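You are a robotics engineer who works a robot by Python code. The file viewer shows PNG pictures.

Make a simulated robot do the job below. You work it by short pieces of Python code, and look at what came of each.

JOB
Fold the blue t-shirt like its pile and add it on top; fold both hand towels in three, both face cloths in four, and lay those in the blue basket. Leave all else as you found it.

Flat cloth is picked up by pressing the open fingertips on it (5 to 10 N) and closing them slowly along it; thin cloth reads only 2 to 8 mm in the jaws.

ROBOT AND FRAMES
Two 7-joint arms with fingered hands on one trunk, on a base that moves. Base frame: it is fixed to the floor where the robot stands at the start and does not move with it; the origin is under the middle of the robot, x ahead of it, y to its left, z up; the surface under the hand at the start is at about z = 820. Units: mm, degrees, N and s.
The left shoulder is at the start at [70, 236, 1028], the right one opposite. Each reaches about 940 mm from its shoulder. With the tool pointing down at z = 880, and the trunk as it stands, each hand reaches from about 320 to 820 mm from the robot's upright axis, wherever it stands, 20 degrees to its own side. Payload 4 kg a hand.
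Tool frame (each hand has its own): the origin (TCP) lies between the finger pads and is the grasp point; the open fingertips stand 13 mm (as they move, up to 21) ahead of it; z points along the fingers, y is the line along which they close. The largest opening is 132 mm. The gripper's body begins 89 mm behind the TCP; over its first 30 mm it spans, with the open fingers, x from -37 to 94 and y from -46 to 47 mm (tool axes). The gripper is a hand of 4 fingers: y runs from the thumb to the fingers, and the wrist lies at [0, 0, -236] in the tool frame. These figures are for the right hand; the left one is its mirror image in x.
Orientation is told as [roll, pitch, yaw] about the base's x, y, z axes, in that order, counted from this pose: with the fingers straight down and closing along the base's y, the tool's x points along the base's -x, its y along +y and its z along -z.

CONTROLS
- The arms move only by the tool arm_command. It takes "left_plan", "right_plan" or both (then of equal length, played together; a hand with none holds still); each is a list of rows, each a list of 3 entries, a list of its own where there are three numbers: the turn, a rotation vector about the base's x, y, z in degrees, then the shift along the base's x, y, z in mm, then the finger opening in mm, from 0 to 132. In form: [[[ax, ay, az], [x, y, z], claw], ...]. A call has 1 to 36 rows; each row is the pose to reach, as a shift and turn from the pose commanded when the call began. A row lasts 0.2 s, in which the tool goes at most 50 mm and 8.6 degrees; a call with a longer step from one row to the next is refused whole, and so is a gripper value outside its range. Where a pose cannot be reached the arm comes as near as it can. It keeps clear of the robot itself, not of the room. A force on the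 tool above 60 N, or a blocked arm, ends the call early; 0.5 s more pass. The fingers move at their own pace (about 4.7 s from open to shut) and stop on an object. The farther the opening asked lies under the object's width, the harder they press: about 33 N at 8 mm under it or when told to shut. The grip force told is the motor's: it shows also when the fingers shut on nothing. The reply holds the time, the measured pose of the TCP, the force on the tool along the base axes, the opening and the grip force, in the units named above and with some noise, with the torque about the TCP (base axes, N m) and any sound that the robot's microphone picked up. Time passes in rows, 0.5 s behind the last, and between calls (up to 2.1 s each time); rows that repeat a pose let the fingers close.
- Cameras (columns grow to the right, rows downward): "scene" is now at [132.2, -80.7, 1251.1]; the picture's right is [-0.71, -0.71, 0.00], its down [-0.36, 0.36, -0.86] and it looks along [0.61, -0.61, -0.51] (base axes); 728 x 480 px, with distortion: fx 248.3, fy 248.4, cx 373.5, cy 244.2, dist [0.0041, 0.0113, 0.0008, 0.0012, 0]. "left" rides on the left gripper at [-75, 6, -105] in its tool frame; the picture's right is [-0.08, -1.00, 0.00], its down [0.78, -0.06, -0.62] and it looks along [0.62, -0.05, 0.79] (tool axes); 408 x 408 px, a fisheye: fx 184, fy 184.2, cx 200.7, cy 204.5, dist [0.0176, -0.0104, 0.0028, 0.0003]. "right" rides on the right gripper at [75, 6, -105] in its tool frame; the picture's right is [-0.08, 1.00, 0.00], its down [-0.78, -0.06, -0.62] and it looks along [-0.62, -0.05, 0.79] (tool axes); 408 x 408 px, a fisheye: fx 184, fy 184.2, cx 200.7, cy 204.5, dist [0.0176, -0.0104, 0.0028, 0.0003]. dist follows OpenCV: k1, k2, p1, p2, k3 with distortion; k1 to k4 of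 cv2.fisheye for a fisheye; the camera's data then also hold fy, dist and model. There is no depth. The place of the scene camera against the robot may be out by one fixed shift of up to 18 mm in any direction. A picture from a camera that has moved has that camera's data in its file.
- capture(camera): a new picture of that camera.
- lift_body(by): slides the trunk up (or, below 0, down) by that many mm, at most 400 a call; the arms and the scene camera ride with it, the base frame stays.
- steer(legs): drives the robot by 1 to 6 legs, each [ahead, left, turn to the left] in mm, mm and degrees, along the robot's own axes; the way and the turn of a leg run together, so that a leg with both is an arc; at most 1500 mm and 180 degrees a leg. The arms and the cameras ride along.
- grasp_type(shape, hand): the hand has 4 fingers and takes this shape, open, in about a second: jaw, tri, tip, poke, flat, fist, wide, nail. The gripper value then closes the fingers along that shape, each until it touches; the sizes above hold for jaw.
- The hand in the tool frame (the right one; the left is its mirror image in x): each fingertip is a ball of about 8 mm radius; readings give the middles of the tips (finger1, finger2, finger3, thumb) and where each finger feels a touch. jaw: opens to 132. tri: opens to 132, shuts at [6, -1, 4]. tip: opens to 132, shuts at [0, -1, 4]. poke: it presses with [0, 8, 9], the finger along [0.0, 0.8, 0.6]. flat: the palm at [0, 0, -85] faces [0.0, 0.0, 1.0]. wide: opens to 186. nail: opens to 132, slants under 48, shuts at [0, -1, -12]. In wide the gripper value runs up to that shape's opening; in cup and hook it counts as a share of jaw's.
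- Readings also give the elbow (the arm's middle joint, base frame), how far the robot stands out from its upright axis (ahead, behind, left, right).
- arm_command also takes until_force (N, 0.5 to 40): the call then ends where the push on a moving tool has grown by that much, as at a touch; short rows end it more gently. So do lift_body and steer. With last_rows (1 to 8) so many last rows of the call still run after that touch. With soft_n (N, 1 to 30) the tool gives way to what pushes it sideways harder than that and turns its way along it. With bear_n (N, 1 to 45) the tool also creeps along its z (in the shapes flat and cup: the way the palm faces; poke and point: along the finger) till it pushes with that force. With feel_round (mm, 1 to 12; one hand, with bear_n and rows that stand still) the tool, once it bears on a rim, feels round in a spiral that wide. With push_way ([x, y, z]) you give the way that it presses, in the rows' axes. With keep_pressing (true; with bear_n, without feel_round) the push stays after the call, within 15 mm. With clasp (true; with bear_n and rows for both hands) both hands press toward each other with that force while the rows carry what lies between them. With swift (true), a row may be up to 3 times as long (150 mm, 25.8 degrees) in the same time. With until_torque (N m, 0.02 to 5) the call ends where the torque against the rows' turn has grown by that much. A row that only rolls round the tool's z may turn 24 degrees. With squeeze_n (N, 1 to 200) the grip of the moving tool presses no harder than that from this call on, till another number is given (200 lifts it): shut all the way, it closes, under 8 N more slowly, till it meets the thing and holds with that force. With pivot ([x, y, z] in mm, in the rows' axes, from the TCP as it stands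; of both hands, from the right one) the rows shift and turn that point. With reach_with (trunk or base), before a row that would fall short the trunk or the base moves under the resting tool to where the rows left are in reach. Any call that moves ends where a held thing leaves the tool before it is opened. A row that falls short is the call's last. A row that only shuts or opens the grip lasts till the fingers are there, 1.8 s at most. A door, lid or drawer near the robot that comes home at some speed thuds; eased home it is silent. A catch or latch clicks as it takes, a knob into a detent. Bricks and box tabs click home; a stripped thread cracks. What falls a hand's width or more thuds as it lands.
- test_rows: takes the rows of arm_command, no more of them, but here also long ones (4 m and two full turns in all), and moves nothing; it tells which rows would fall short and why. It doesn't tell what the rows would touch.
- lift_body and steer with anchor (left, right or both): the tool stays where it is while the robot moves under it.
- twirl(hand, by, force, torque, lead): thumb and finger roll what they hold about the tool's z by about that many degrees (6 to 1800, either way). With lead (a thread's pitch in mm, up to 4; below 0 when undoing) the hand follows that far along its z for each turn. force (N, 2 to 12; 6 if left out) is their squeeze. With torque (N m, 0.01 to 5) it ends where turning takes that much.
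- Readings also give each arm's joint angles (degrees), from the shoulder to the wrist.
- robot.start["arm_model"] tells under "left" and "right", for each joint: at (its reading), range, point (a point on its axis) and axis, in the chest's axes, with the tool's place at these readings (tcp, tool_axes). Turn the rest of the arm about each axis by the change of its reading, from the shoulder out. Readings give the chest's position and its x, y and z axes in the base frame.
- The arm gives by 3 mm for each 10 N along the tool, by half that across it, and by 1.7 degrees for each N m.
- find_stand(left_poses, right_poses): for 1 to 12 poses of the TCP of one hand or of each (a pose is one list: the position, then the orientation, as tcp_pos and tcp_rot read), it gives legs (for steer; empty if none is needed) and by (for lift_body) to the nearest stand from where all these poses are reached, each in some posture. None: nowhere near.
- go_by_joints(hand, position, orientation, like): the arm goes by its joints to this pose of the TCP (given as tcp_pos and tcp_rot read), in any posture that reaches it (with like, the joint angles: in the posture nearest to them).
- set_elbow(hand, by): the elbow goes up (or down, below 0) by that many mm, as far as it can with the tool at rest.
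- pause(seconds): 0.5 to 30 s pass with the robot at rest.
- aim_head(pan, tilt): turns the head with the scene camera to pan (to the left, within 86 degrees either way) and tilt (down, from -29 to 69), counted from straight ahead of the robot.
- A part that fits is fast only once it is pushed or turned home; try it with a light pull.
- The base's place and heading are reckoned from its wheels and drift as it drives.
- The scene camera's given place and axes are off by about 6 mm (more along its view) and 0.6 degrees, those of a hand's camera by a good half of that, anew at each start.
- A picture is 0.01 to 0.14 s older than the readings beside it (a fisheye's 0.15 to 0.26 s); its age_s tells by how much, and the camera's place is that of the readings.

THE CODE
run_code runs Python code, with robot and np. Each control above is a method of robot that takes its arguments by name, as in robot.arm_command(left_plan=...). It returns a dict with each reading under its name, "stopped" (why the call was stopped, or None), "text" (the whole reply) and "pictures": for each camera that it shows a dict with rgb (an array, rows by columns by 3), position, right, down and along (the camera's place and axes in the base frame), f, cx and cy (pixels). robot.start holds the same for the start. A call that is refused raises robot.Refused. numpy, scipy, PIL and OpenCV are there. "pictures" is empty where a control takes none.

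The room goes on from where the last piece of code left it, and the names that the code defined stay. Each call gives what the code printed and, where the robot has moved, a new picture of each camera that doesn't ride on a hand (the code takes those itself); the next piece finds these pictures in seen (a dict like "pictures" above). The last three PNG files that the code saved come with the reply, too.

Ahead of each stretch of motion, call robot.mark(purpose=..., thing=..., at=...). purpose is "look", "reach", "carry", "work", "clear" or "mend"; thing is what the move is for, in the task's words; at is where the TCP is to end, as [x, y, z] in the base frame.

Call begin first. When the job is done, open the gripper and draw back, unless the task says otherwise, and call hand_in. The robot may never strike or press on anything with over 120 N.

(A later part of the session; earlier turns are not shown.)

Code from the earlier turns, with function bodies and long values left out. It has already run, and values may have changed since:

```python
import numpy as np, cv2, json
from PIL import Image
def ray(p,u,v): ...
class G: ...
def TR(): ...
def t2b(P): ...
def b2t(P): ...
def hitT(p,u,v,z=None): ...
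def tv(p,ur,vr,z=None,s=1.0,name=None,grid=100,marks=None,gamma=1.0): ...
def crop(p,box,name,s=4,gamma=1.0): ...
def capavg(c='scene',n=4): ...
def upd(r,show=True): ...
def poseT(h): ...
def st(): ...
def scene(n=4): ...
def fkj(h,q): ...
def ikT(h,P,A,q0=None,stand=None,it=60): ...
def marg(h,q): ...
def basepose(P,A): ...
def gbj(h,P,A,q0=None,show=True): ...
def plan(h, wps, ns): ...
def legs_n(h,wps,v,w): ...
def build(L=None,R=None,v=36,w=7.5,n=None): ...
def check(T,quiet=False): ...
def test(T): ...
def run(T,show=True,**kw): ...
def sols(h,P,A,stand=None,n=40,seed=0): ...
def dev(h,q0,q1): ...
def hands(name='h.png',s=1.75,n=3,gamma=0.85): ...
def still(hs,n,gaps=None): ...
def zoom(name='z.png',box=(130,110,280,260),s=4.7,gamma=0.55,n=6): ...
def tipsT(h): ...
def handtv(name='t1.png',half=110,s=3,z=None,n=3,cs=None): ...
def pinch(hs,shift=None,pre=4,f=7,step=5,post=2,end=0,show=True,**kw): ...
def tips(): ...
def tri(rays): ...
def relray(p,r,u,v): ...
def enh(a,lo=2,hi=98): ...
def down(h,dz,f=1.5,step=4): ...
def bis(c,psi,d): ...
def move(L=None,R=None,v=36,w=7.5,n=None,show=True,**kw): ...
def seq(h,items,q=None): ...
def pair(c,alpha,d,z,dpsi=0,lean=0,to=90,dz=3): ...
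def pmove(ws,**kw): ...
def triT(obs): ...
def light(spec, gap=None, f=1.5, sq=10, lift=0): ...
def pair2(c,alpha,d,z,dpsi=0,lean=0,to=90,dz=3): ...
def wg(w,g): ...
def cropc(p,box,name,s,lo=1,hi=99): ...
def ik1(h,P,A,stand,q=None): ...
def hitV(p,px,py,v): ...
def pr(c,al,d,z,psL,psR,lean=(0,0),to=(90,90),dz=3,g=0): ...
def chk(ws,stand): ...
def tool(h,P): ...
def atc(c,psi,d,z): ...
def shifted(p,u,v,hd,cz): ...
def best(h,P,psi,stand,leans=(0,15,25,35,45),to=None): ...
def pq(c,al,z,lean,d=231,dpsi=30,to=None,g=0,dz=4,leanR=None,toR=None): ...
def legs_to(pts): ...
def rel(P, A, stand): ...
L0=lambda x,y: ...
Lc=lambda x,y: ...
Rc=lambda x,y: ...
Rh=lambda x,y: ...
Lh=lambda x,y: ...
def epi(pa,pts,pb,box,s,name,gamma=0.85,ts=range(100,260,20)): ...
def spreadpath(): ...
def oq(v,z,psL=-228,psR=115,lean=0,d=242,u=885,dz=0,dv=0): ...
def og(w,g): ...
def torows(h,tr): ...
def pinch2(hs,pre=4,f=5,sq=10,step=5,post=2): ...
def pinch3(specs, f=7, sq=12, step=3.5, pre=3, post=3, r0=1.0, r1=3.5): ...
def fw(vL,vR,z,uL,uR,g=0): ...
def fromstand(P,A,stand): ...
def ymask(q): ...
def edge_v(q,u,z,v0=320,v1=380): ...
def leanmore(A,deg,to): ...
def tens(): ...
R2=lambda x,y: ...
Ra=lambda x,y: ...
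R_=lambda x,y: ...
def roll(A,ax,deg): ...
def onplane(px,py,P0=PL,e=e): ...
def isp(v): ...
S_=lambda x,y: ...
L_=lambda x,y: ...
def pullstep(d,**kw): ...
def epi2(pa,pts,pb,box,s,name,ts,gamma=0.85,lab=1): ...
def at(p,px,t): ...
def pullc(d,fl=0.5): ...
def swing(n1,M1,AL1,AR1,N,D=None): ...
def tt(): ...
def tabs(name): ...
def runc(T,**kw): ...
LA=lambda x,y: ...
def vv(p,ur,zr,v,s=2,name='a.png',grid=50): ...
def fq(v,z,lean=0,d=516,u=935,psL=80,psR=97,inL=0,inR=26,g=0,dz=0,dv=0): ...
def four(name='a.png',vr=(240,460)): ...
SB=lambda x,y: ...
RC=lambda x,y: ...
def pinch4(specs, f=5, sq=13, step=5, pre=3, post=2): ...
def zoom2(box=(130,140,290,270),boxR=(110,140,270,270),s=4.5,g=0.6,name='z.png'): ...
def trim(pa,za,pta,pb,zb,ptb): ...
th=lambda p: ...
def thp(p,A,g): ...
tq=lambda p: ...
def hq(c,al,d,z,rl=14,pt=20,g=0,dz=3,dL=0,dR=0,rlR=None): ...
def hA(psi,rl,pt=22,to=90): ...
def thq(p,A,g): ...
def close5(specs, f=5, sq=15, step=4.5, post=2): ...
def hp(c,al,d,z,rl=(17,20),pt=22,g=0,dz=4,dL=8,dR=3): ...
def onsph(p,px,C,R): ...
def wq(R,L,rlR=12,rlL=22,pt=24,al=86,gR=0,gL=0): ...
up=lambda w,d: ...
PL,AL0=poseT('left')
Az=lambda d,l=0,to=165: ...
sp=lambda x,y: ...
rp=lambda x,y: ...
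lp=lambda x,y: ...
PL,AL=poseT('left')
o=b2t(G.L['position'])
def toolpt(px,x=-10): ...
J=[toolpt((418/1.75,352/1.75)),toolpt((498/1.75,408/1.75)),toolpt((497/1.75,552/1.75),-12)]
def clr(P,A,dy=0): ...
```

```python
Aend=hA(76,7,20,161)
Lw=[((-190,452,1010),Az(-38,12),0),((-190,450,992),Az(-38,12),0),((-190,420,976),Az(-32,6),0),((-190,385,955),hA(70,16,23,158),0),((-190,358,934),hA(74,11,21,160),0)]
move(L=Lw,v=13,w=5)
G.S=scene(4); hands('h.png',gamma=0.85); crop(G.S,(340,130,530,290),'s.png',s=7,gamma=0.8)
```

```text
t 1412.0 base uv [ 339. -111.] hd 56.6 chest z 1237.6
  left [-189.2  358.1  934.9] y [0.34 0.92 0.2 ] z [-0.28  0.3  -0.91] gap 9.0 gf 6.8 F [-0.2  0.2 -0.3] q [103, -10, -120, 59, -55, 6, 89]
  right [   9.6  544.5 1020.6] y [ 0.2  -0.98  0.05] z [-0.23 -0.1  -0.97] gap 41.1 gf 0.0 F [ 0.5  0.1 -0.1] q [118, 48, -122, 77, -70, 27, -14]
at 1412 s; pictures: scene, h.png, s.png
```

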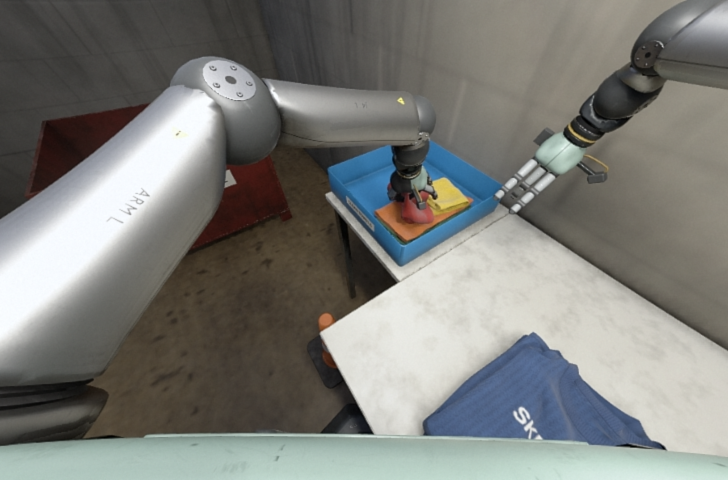

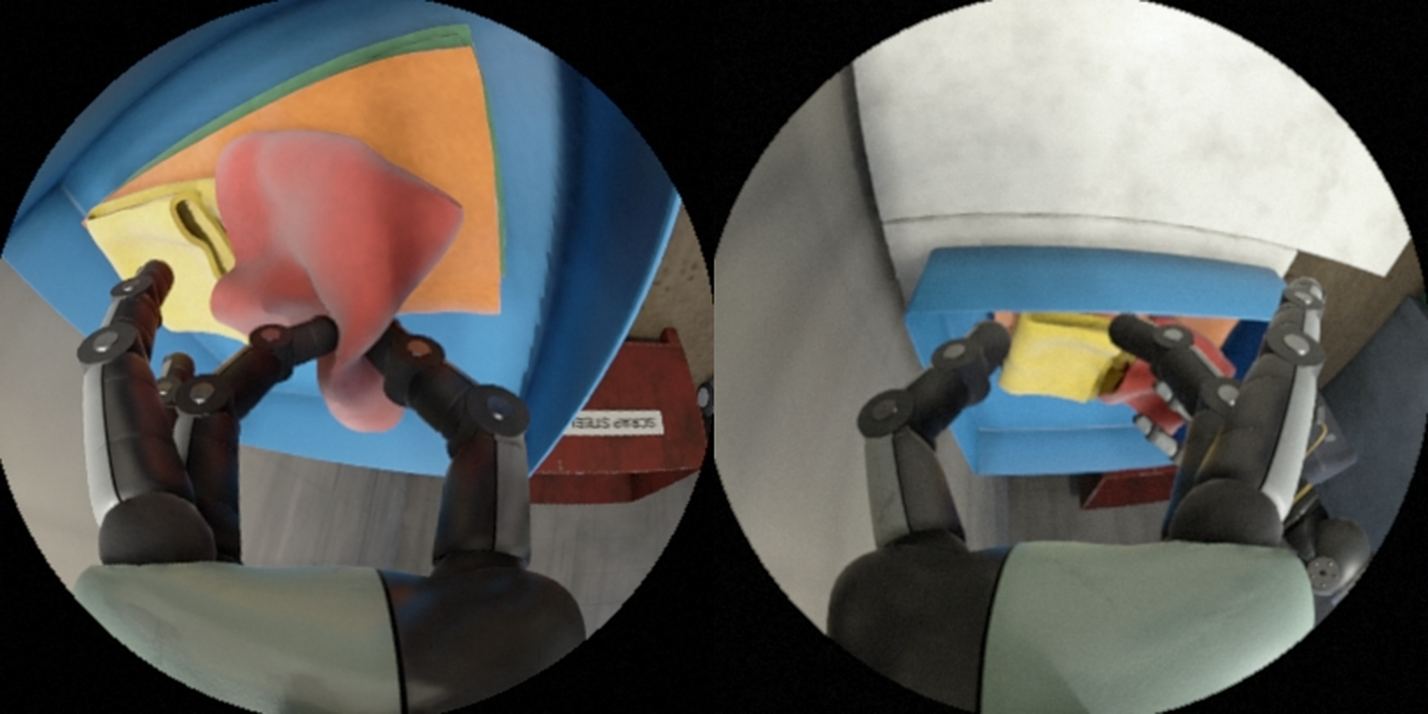

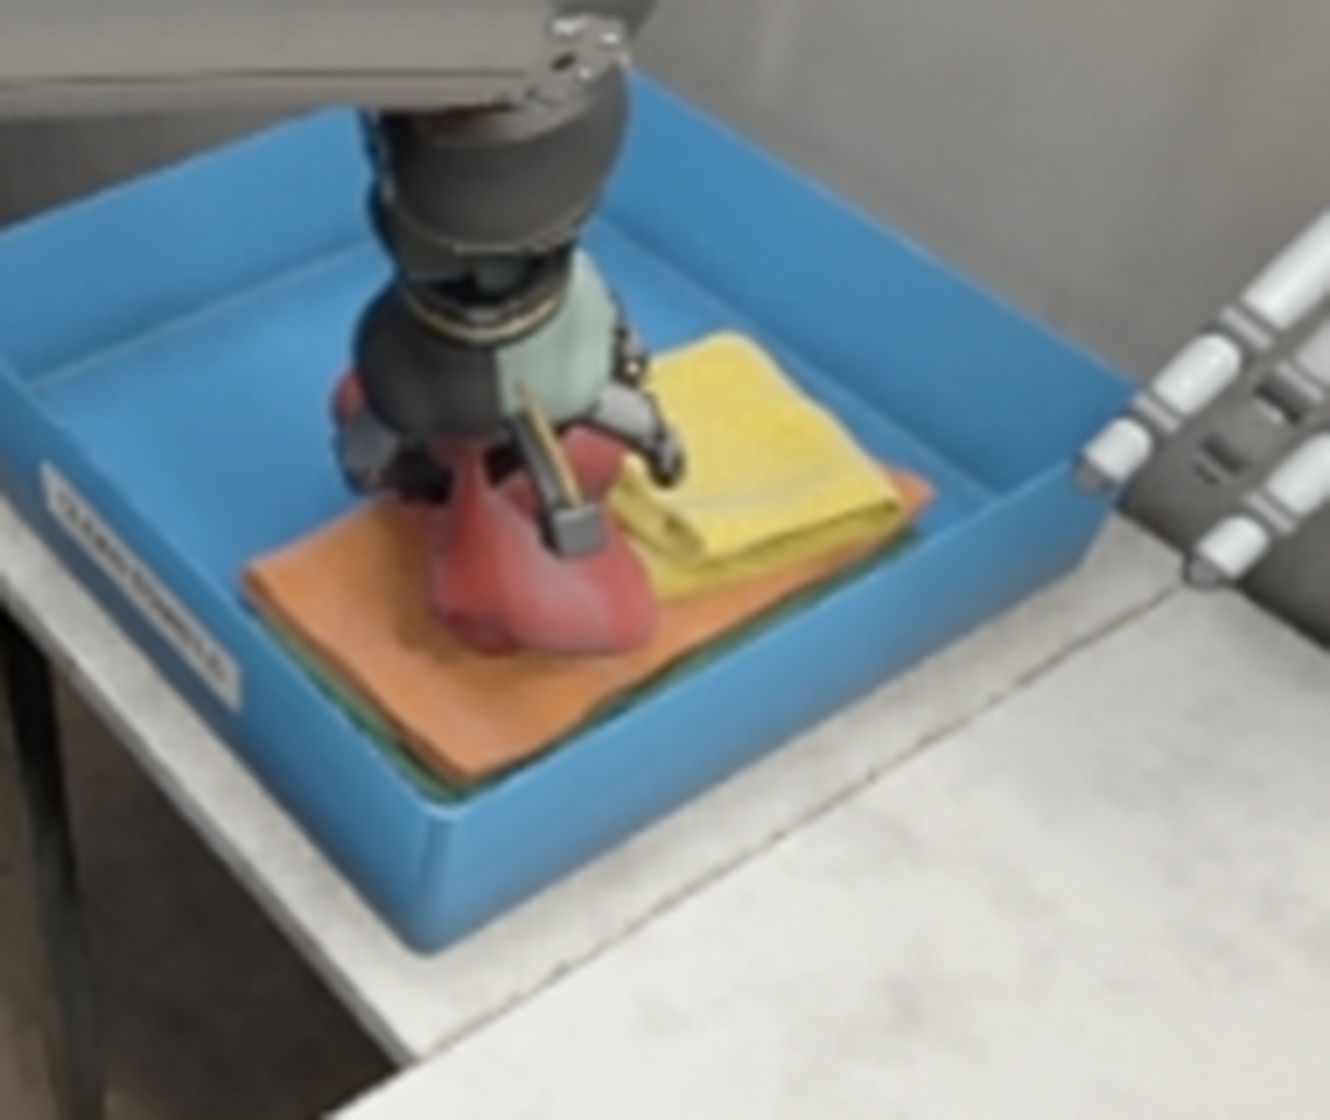

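```python
move(L=[((-190,338,920),hA(78,8,20,162),0),((-190,322,910),hA(80,6,20,163),0)],v=5,w=3,until_force=3)
G.S=scene(4); hands('h.png',gamma=0.85); crop(G.S,(340,130,530,290),'s.png',s=7,gamma=0.8)
print(clr(*poseT('left')))
```

```text
t 1414.9 base uv [ 339. -111.] hd 56.6 chest z 1237.6
  left [-190.8  321.7  909.9] y [0.21 0.97 0.15] z [-0.31  0.21 -0.93] gap 9.0 gf 7.3 F [-0.2  0.  -0.4] q [101, -8, -119, 62, -60, 3, 96]
  right [   9.7  544.4 1020.7] y [ 0.2  -0.98  0.05] z [-0.23 -0.1  -0.97] gap 41.1 gf 0.0 F [ 0.3  0.  -0.1] q [118, 48, -122, 77, -70, 27, -14]
(15, array([-79., 292., 979.]))
at 1415 s; pictures: scene, h.png, s.png
```

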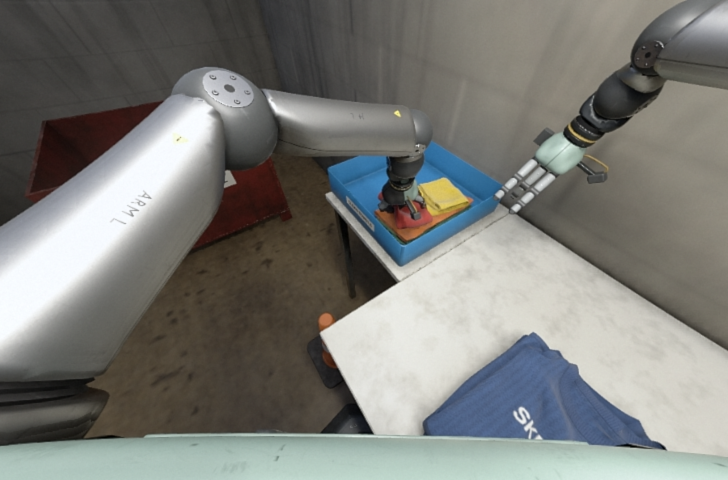

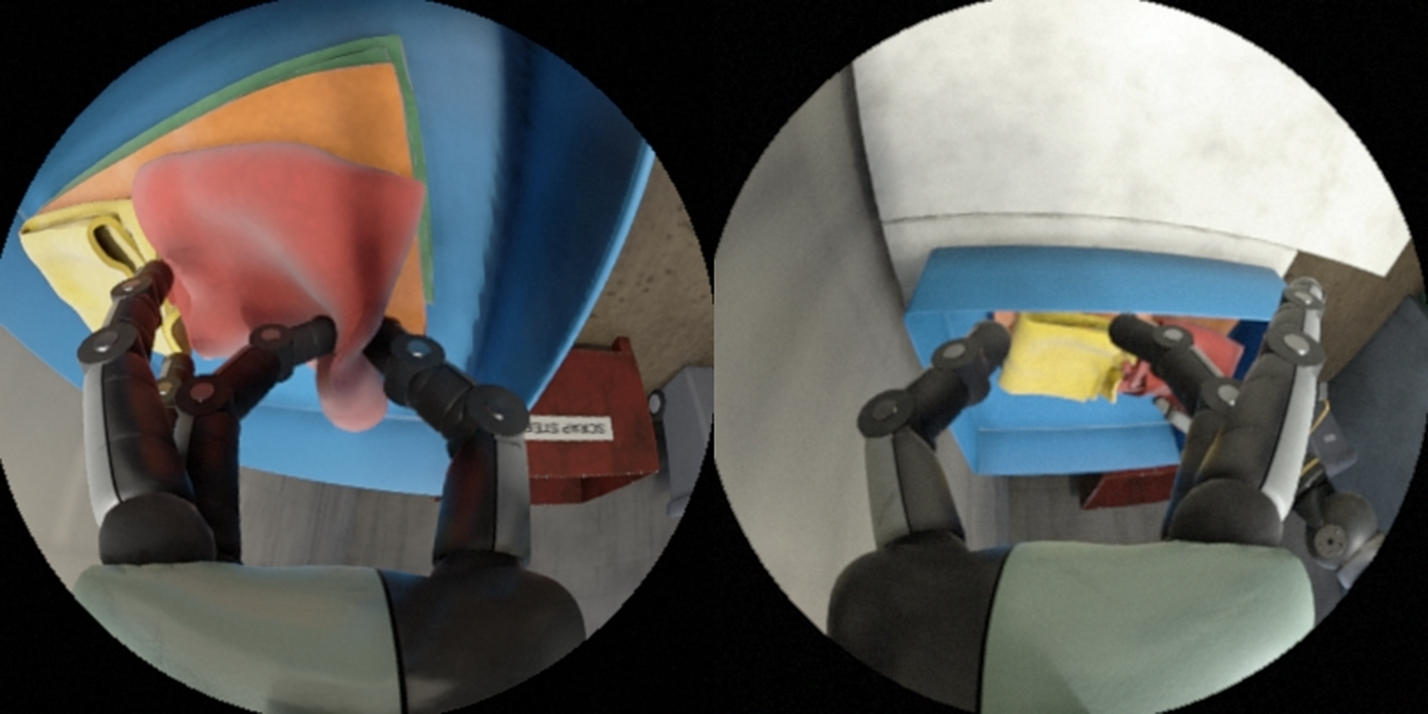

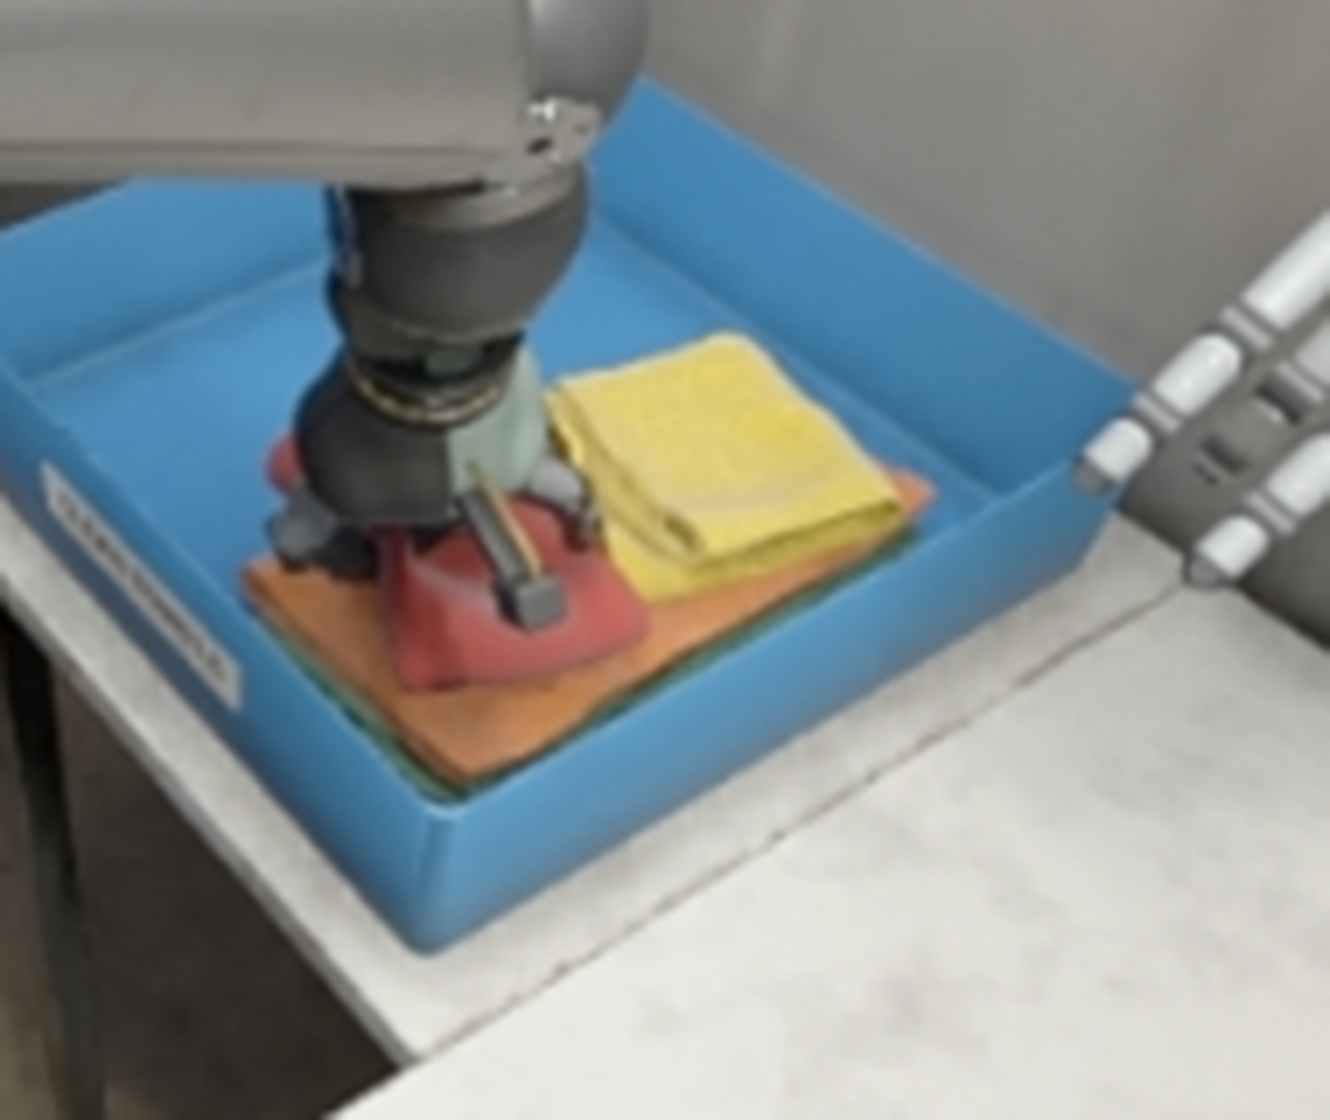

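```python
robot.mark(purpose="clear",thing="red face cloth",at=t2b((-170,290,1030)).tolist())
A=hA(80,6,20,163)
move(L=[((-190,320,912),A,20),((-190,316,920),A,33),((-188,310,945),A,36),((-172,300,1010),hA(80,4,12,163),40)],v=14)
G.S=scene(6); hands('h.png',gamma=0.85); crop(G.S,(340,130,530,290),'s.png',s=7,gamma=0.8)
a=tv(G.L,(-330,-50),(250,630),z=880,s=2.4,grid=20,gamma=0.8); b=tv(G.S,(-330,-50),(250,630),z=880,s=2.4,grid=20,gamma=0.8)
Image.fromarray(np.hstack([a,b])).save('a.png')
```

```text
t 1417.4 base uv [ 339. -111.] hd 56.6 chest z 1237.6
  left [-171.8  300.1 1009.7] y [0.19 0.98 0.09] z [-0.19  0.12 -0.97] gap 38.7 gf 0.0 F [-0.3 -0.  -0.1] q [111, -8, -114, 60, -71, 19, 93]
  right [  10.   544.6 1020.6] y [ 0.2  -0.98  0.05] z [-0.23 -0.1  -0.97] gap 41.1 gf 0.1 F [0.6 0.  0. ] q [118, 48, -122, 77, -70, 27, -14]
at 1417 s; pictures: scene, h.png, s.png, a.png
```

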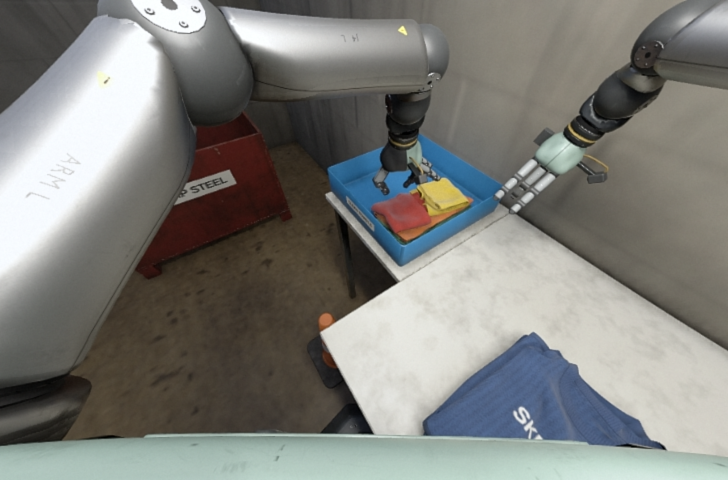

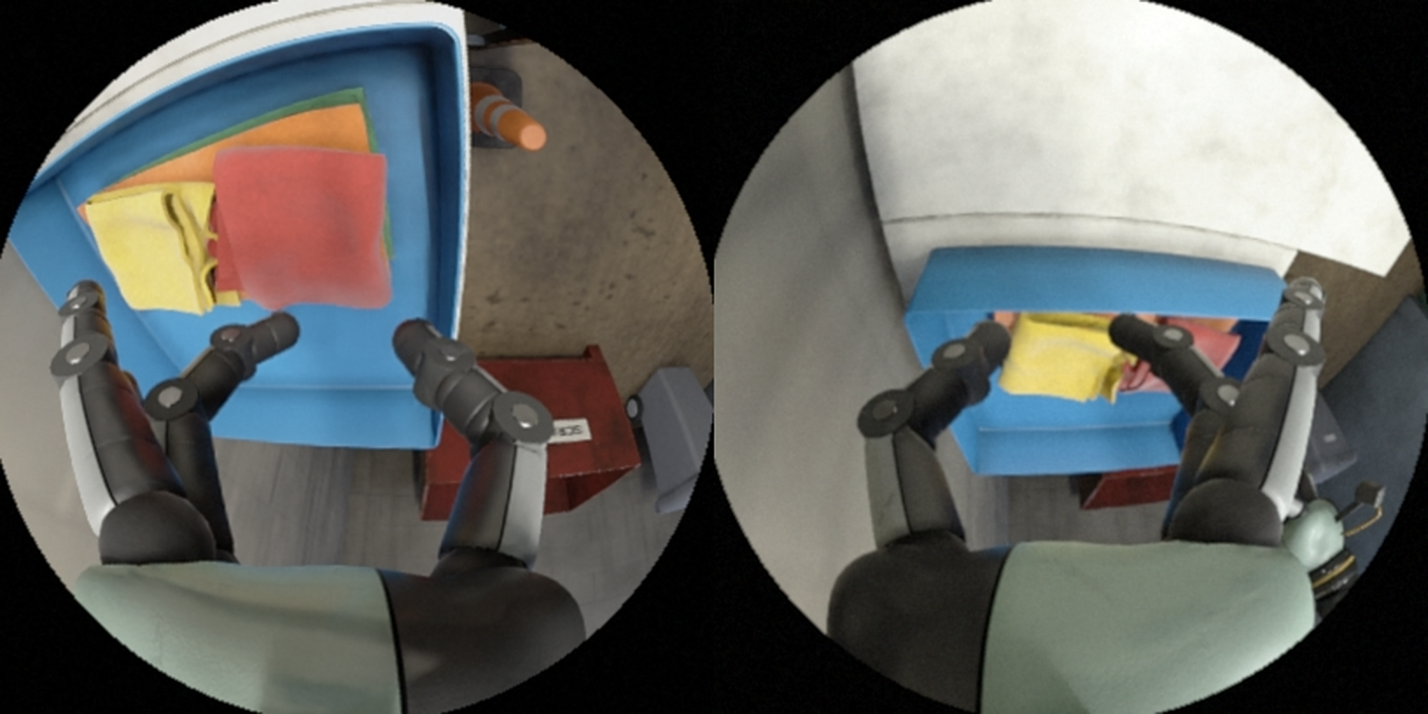

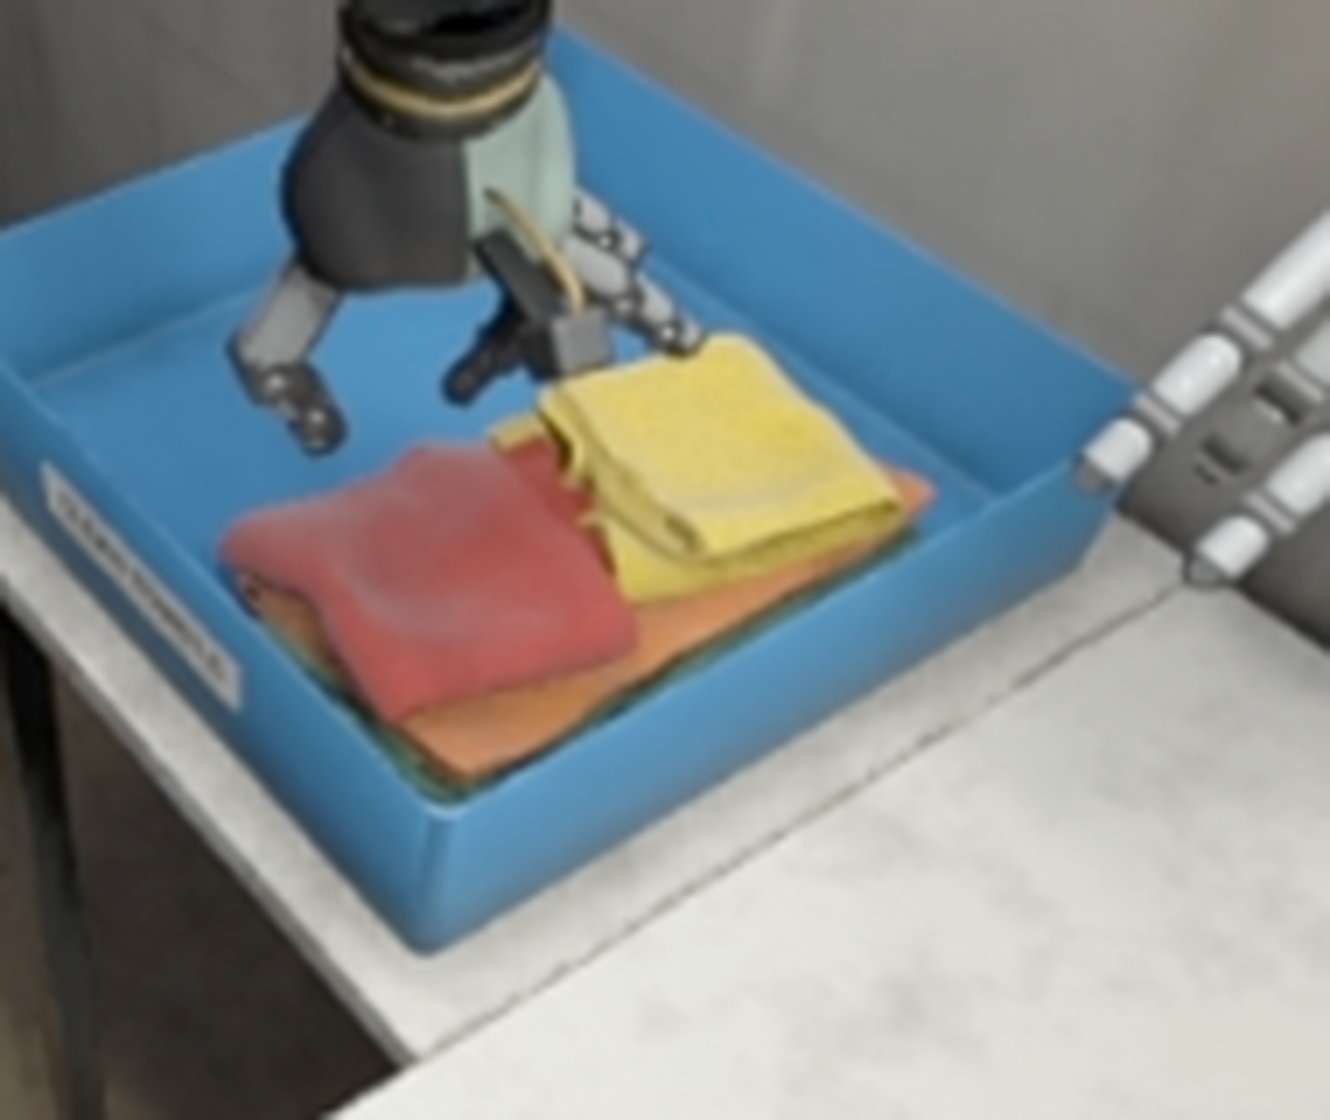

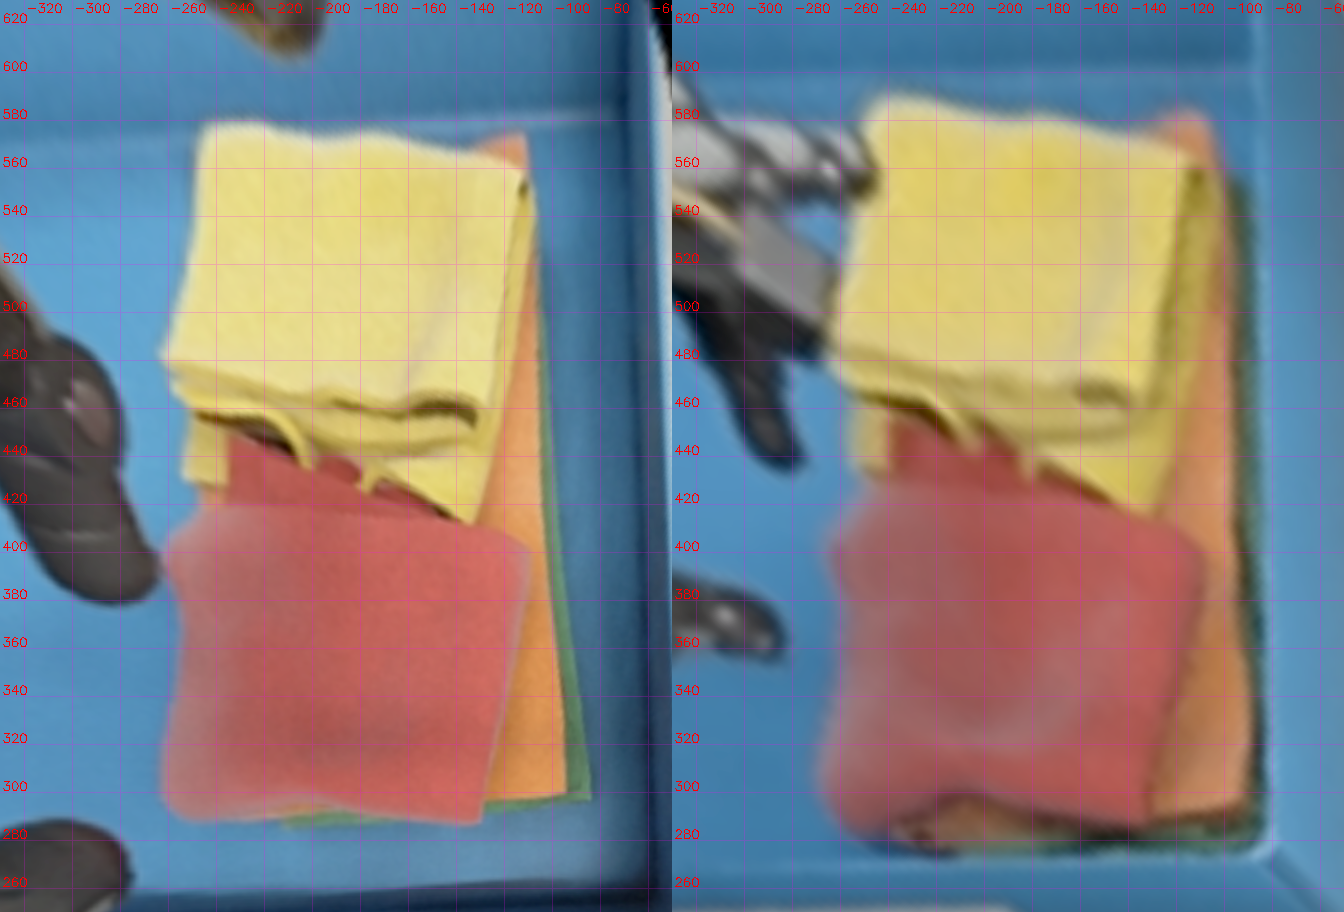

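```python
G.S=scene(10); G.L=capavg('left',10); G.R=capavg('right',10)
crop(G.L,(35,40,245,195),'z.png',s=6.5,gamma=0.95); crop(G.R,(150,170,310,240),'y.png',s=8.5,gamma=0.9); crop(G.S,(362,170,482,250),'s.png',s=11,gamma=0.9)
for nm,a,b in [('red front crease corner',(-130,288),(-131,288)),('red front inner',(-110,402),(-109,402)),('yel front crease',(-112,558),(-112,563)),('yel rear inner',(-263,482),(-266,482)),('orange near right',(-94,299),(-90,292))]:
    print(nm,trim(G.L,880,a,G.S,880,b))
```

```text
red front crease corner (array([-130.,  288.,  881.]), [0.4, 0.4])
red front inner (array([-110.,  403.,  878.]), [0.2, 0.2])
yel front crease (array([-113.,  565.,  877.]), [1.4, 1.4])
yel rear inner (array([-212.,  425.,  940.]), [0.1, 0.1])
orange near right (array([-96., 299., 869.]), [1.1, 1.1])
at 1417 s; pictures: z.png, y.png, s.png
```

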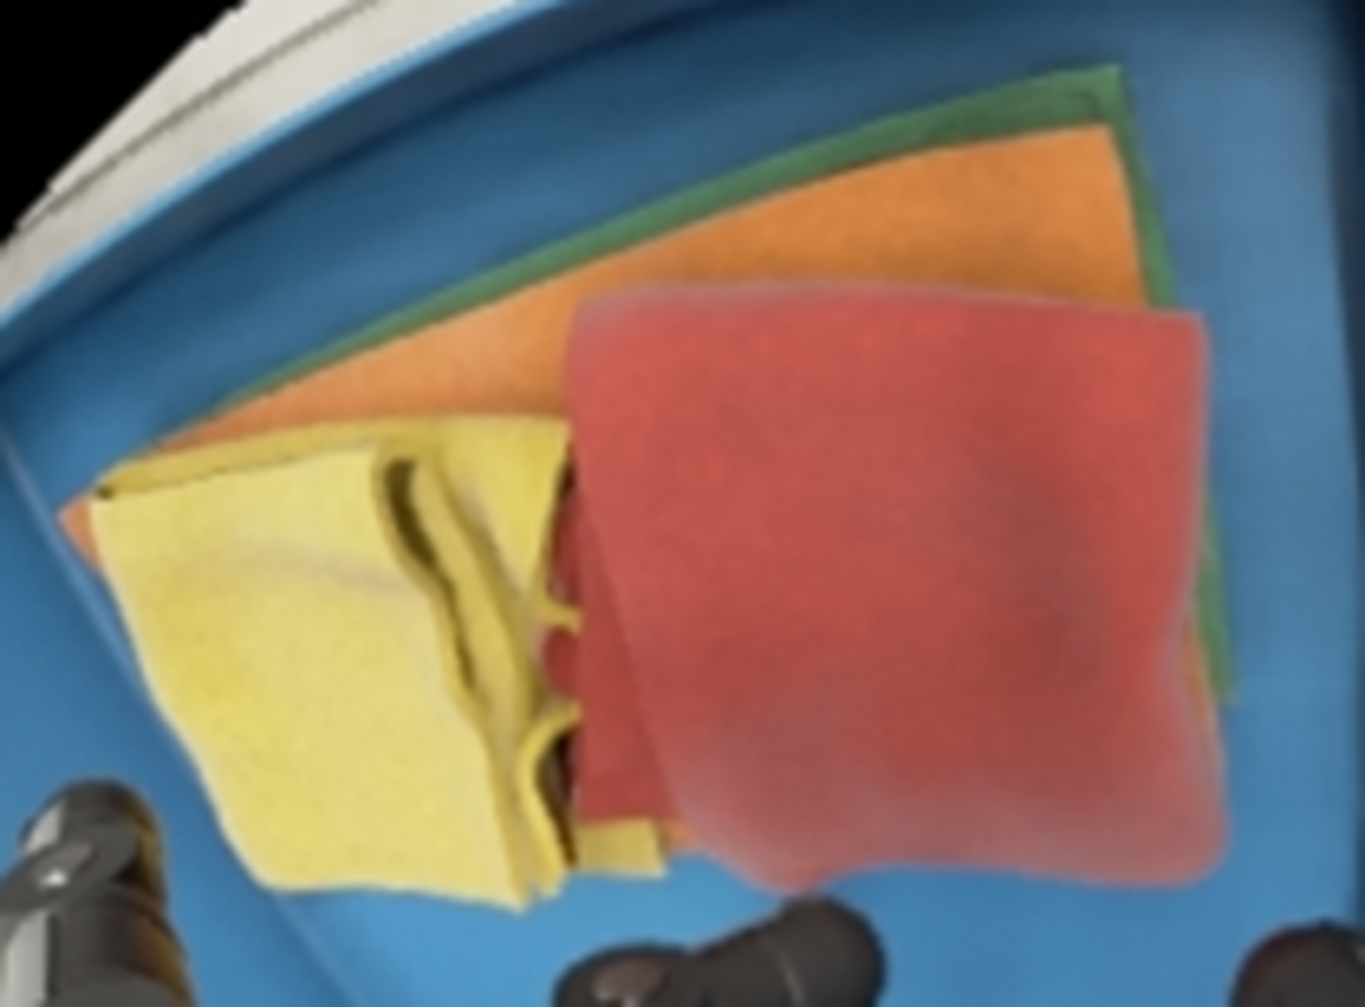

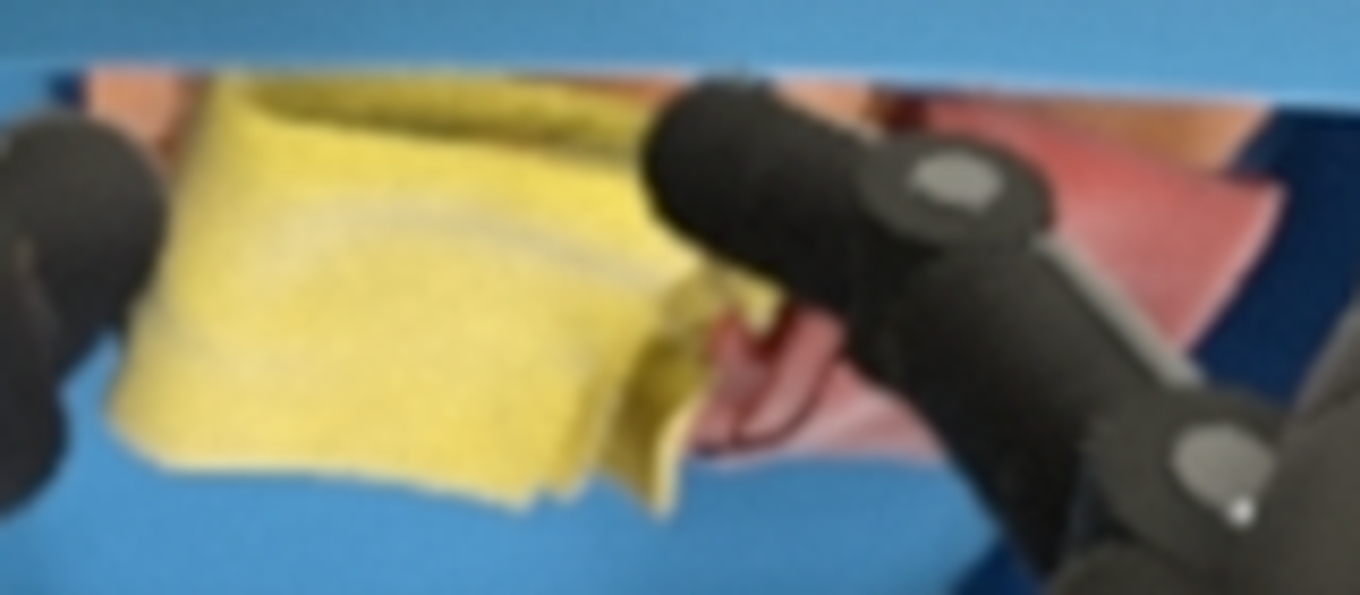

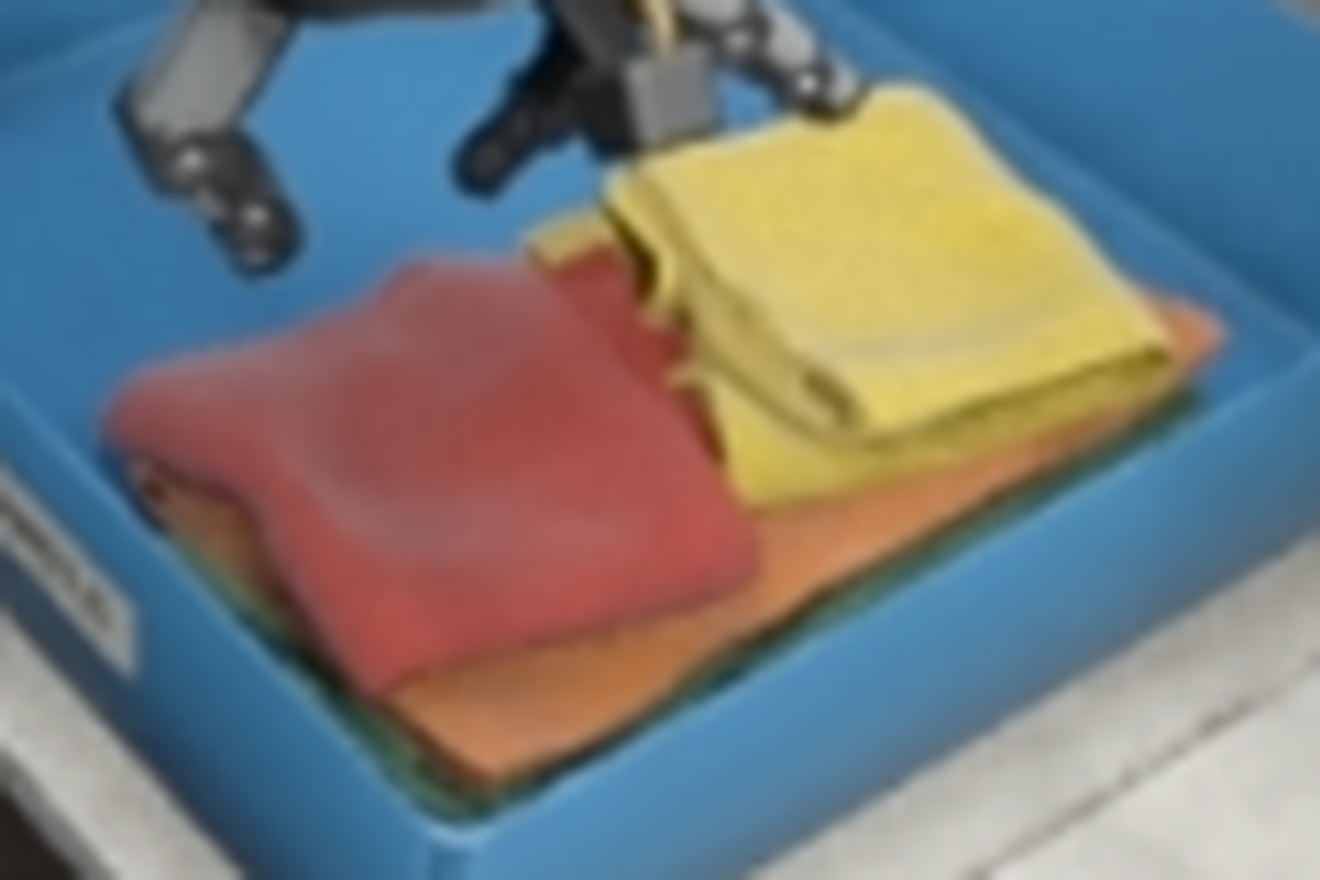

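```python
robot.mark(purpose="clear",thing="blue basket",at=t2b((-60,140,1070)).tolist())
move(L=[((-60,140,1070),hA(80,4,8,163),75)],R=[((150,450,1075),hA(275,5,8,170),75)],v=30)
r=robot.pause(seconds=1.0); upd(r)
G.S=scene(8)
Image.fromarray(G.S['rgb']).resize((1456,960),Image.LANCZOS).save('s.png')
crop(G.S,(320,135,520,275),'z.png',s=6.5,gamma=0.9); hands('h.png')
```

```text
t 1419.9 base uv [ 339. -111.] hd 56.6 chest z 1237.5
  left [ -59.3  139.4 1070.6] y [0.19 0.98 0.09] z [-0.12  0.12 -0.99] gap 73.7 gf 0.0 F [-0.1 -0.   0.1] q [128, 15, -107, 113, -69, 21, 121]
  right [ 149.7  448.7 1076.1] y [ 0.1  -0.99  0.05] z [-0.13 -0.06 -0.99] gap 72.6 gf 0.1 F [ 0.1 -0.1  0. ] q [144, 65, -130, 114, -83, 25, 6]
t 1420.9 base uv [ 339. -111.] hd 56.6 chest z 1237.4
  left [ -59.3  139.7 1070.4] y [0.19 0.98 0.09] z [-0.12  0.12 -0.99] gap 73.7 gf 0.1 F [-0.1 -0.   0.1] q [128, 15, -107, 113, -69, 21, 121]
  right [ 149.8  448.9 1075.9] y [ 0.1  -0.99  0.05] z [-0.13 -0.06 -0.99] gap 72.6 gf 0.1 F [ 0.3  0.1 -0.1] q [144, 65, -130, 114, -83, 25, 6]
at 1421 s; pictures: scene, s.png, z.png, h.png
```

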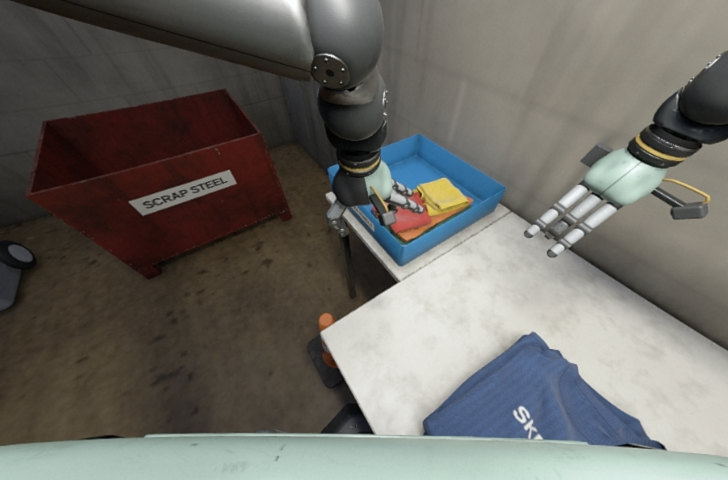

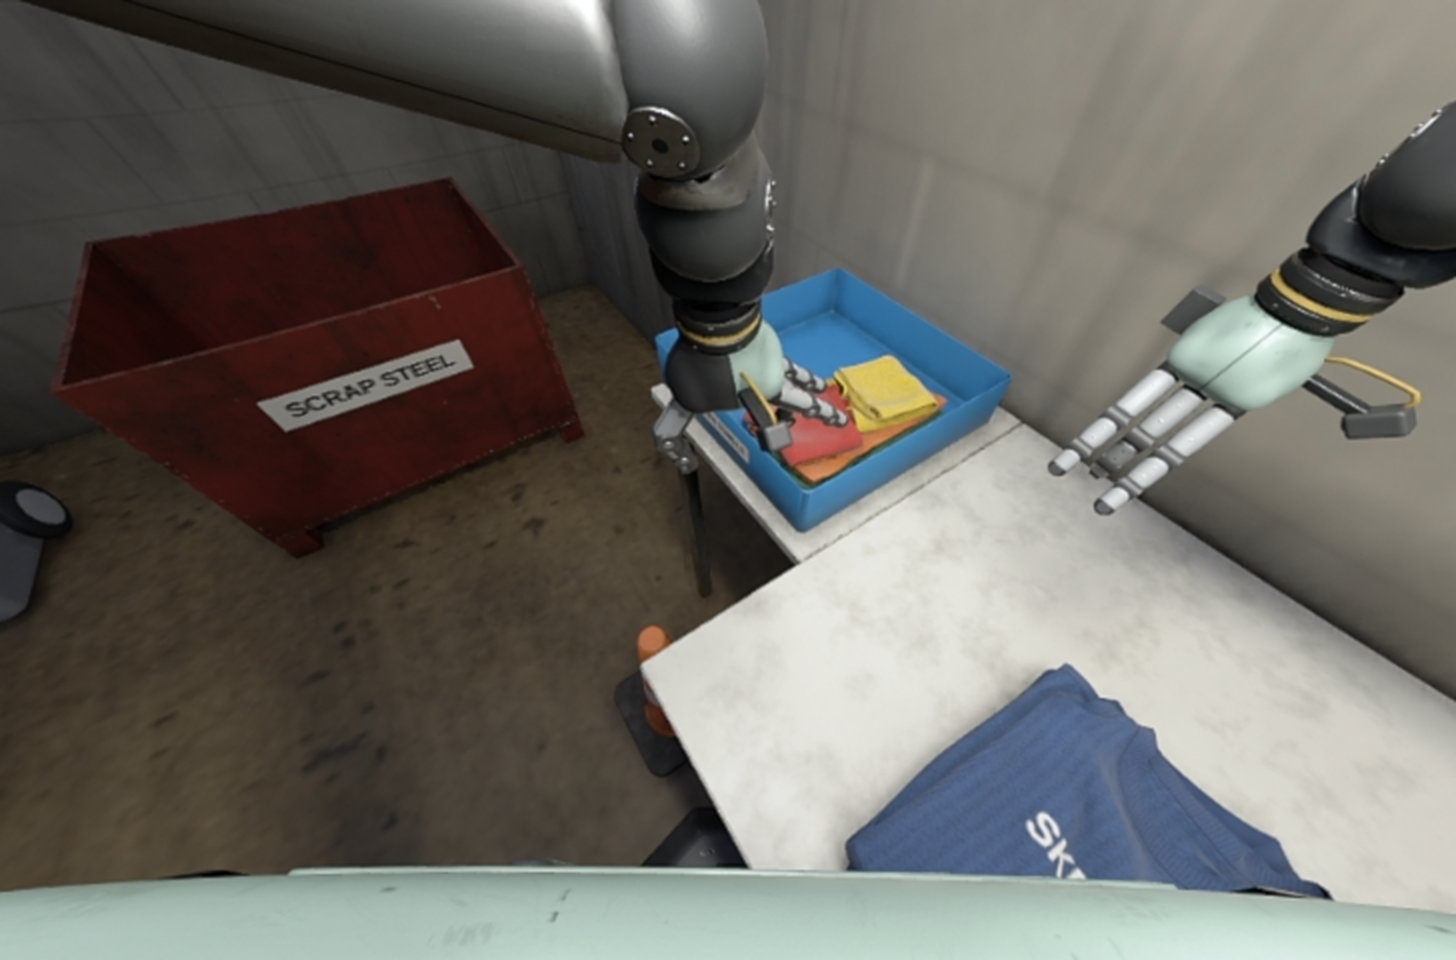

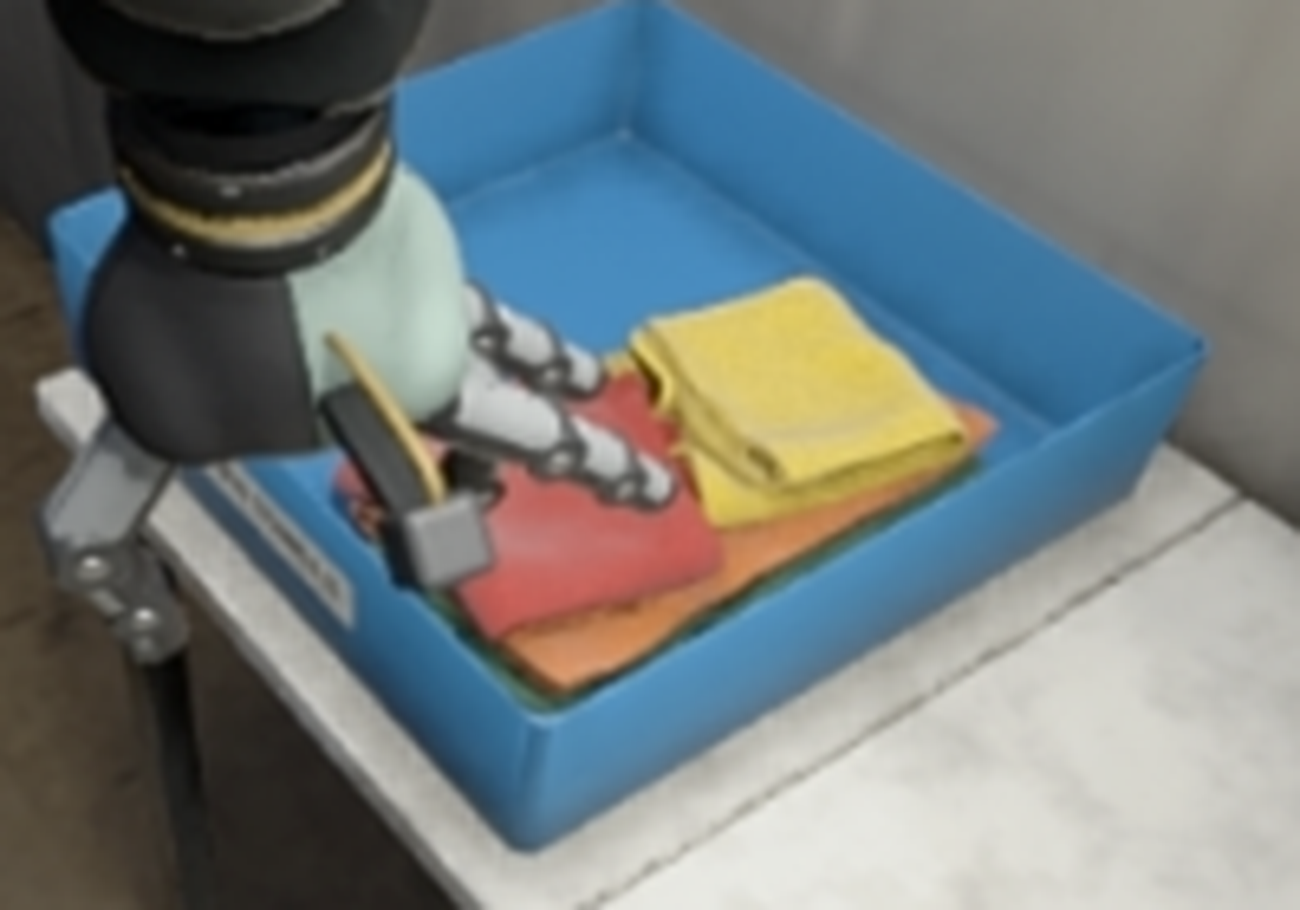

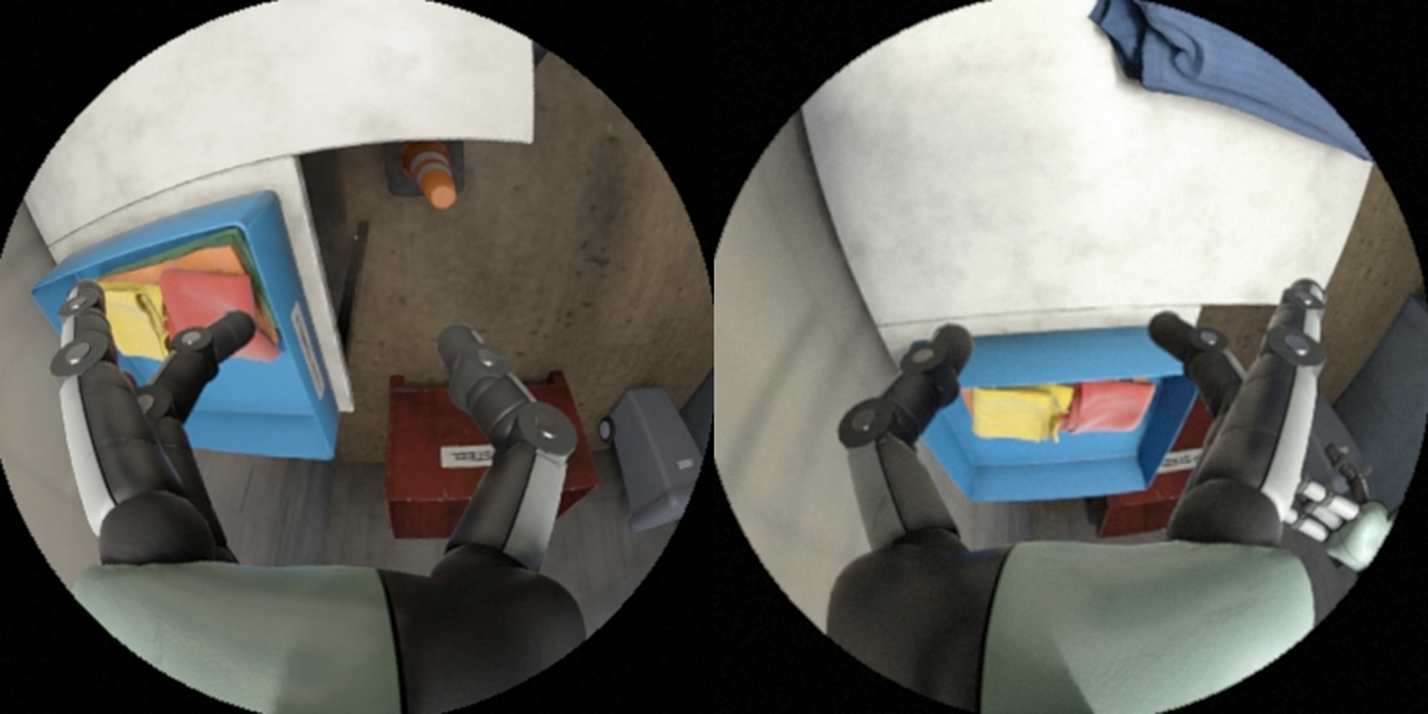

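```python
G.R=capavg('right',12); G.L=capavg('left',12)
crop(G.R,(125,200,275,270),'y.png',s=9,gamma=1.1); crop(G.L,(45,120,175,215),'z.png',s=10,gamma=1.0)
```

```text
at 1421 s; pictures: y.png, z.png
```

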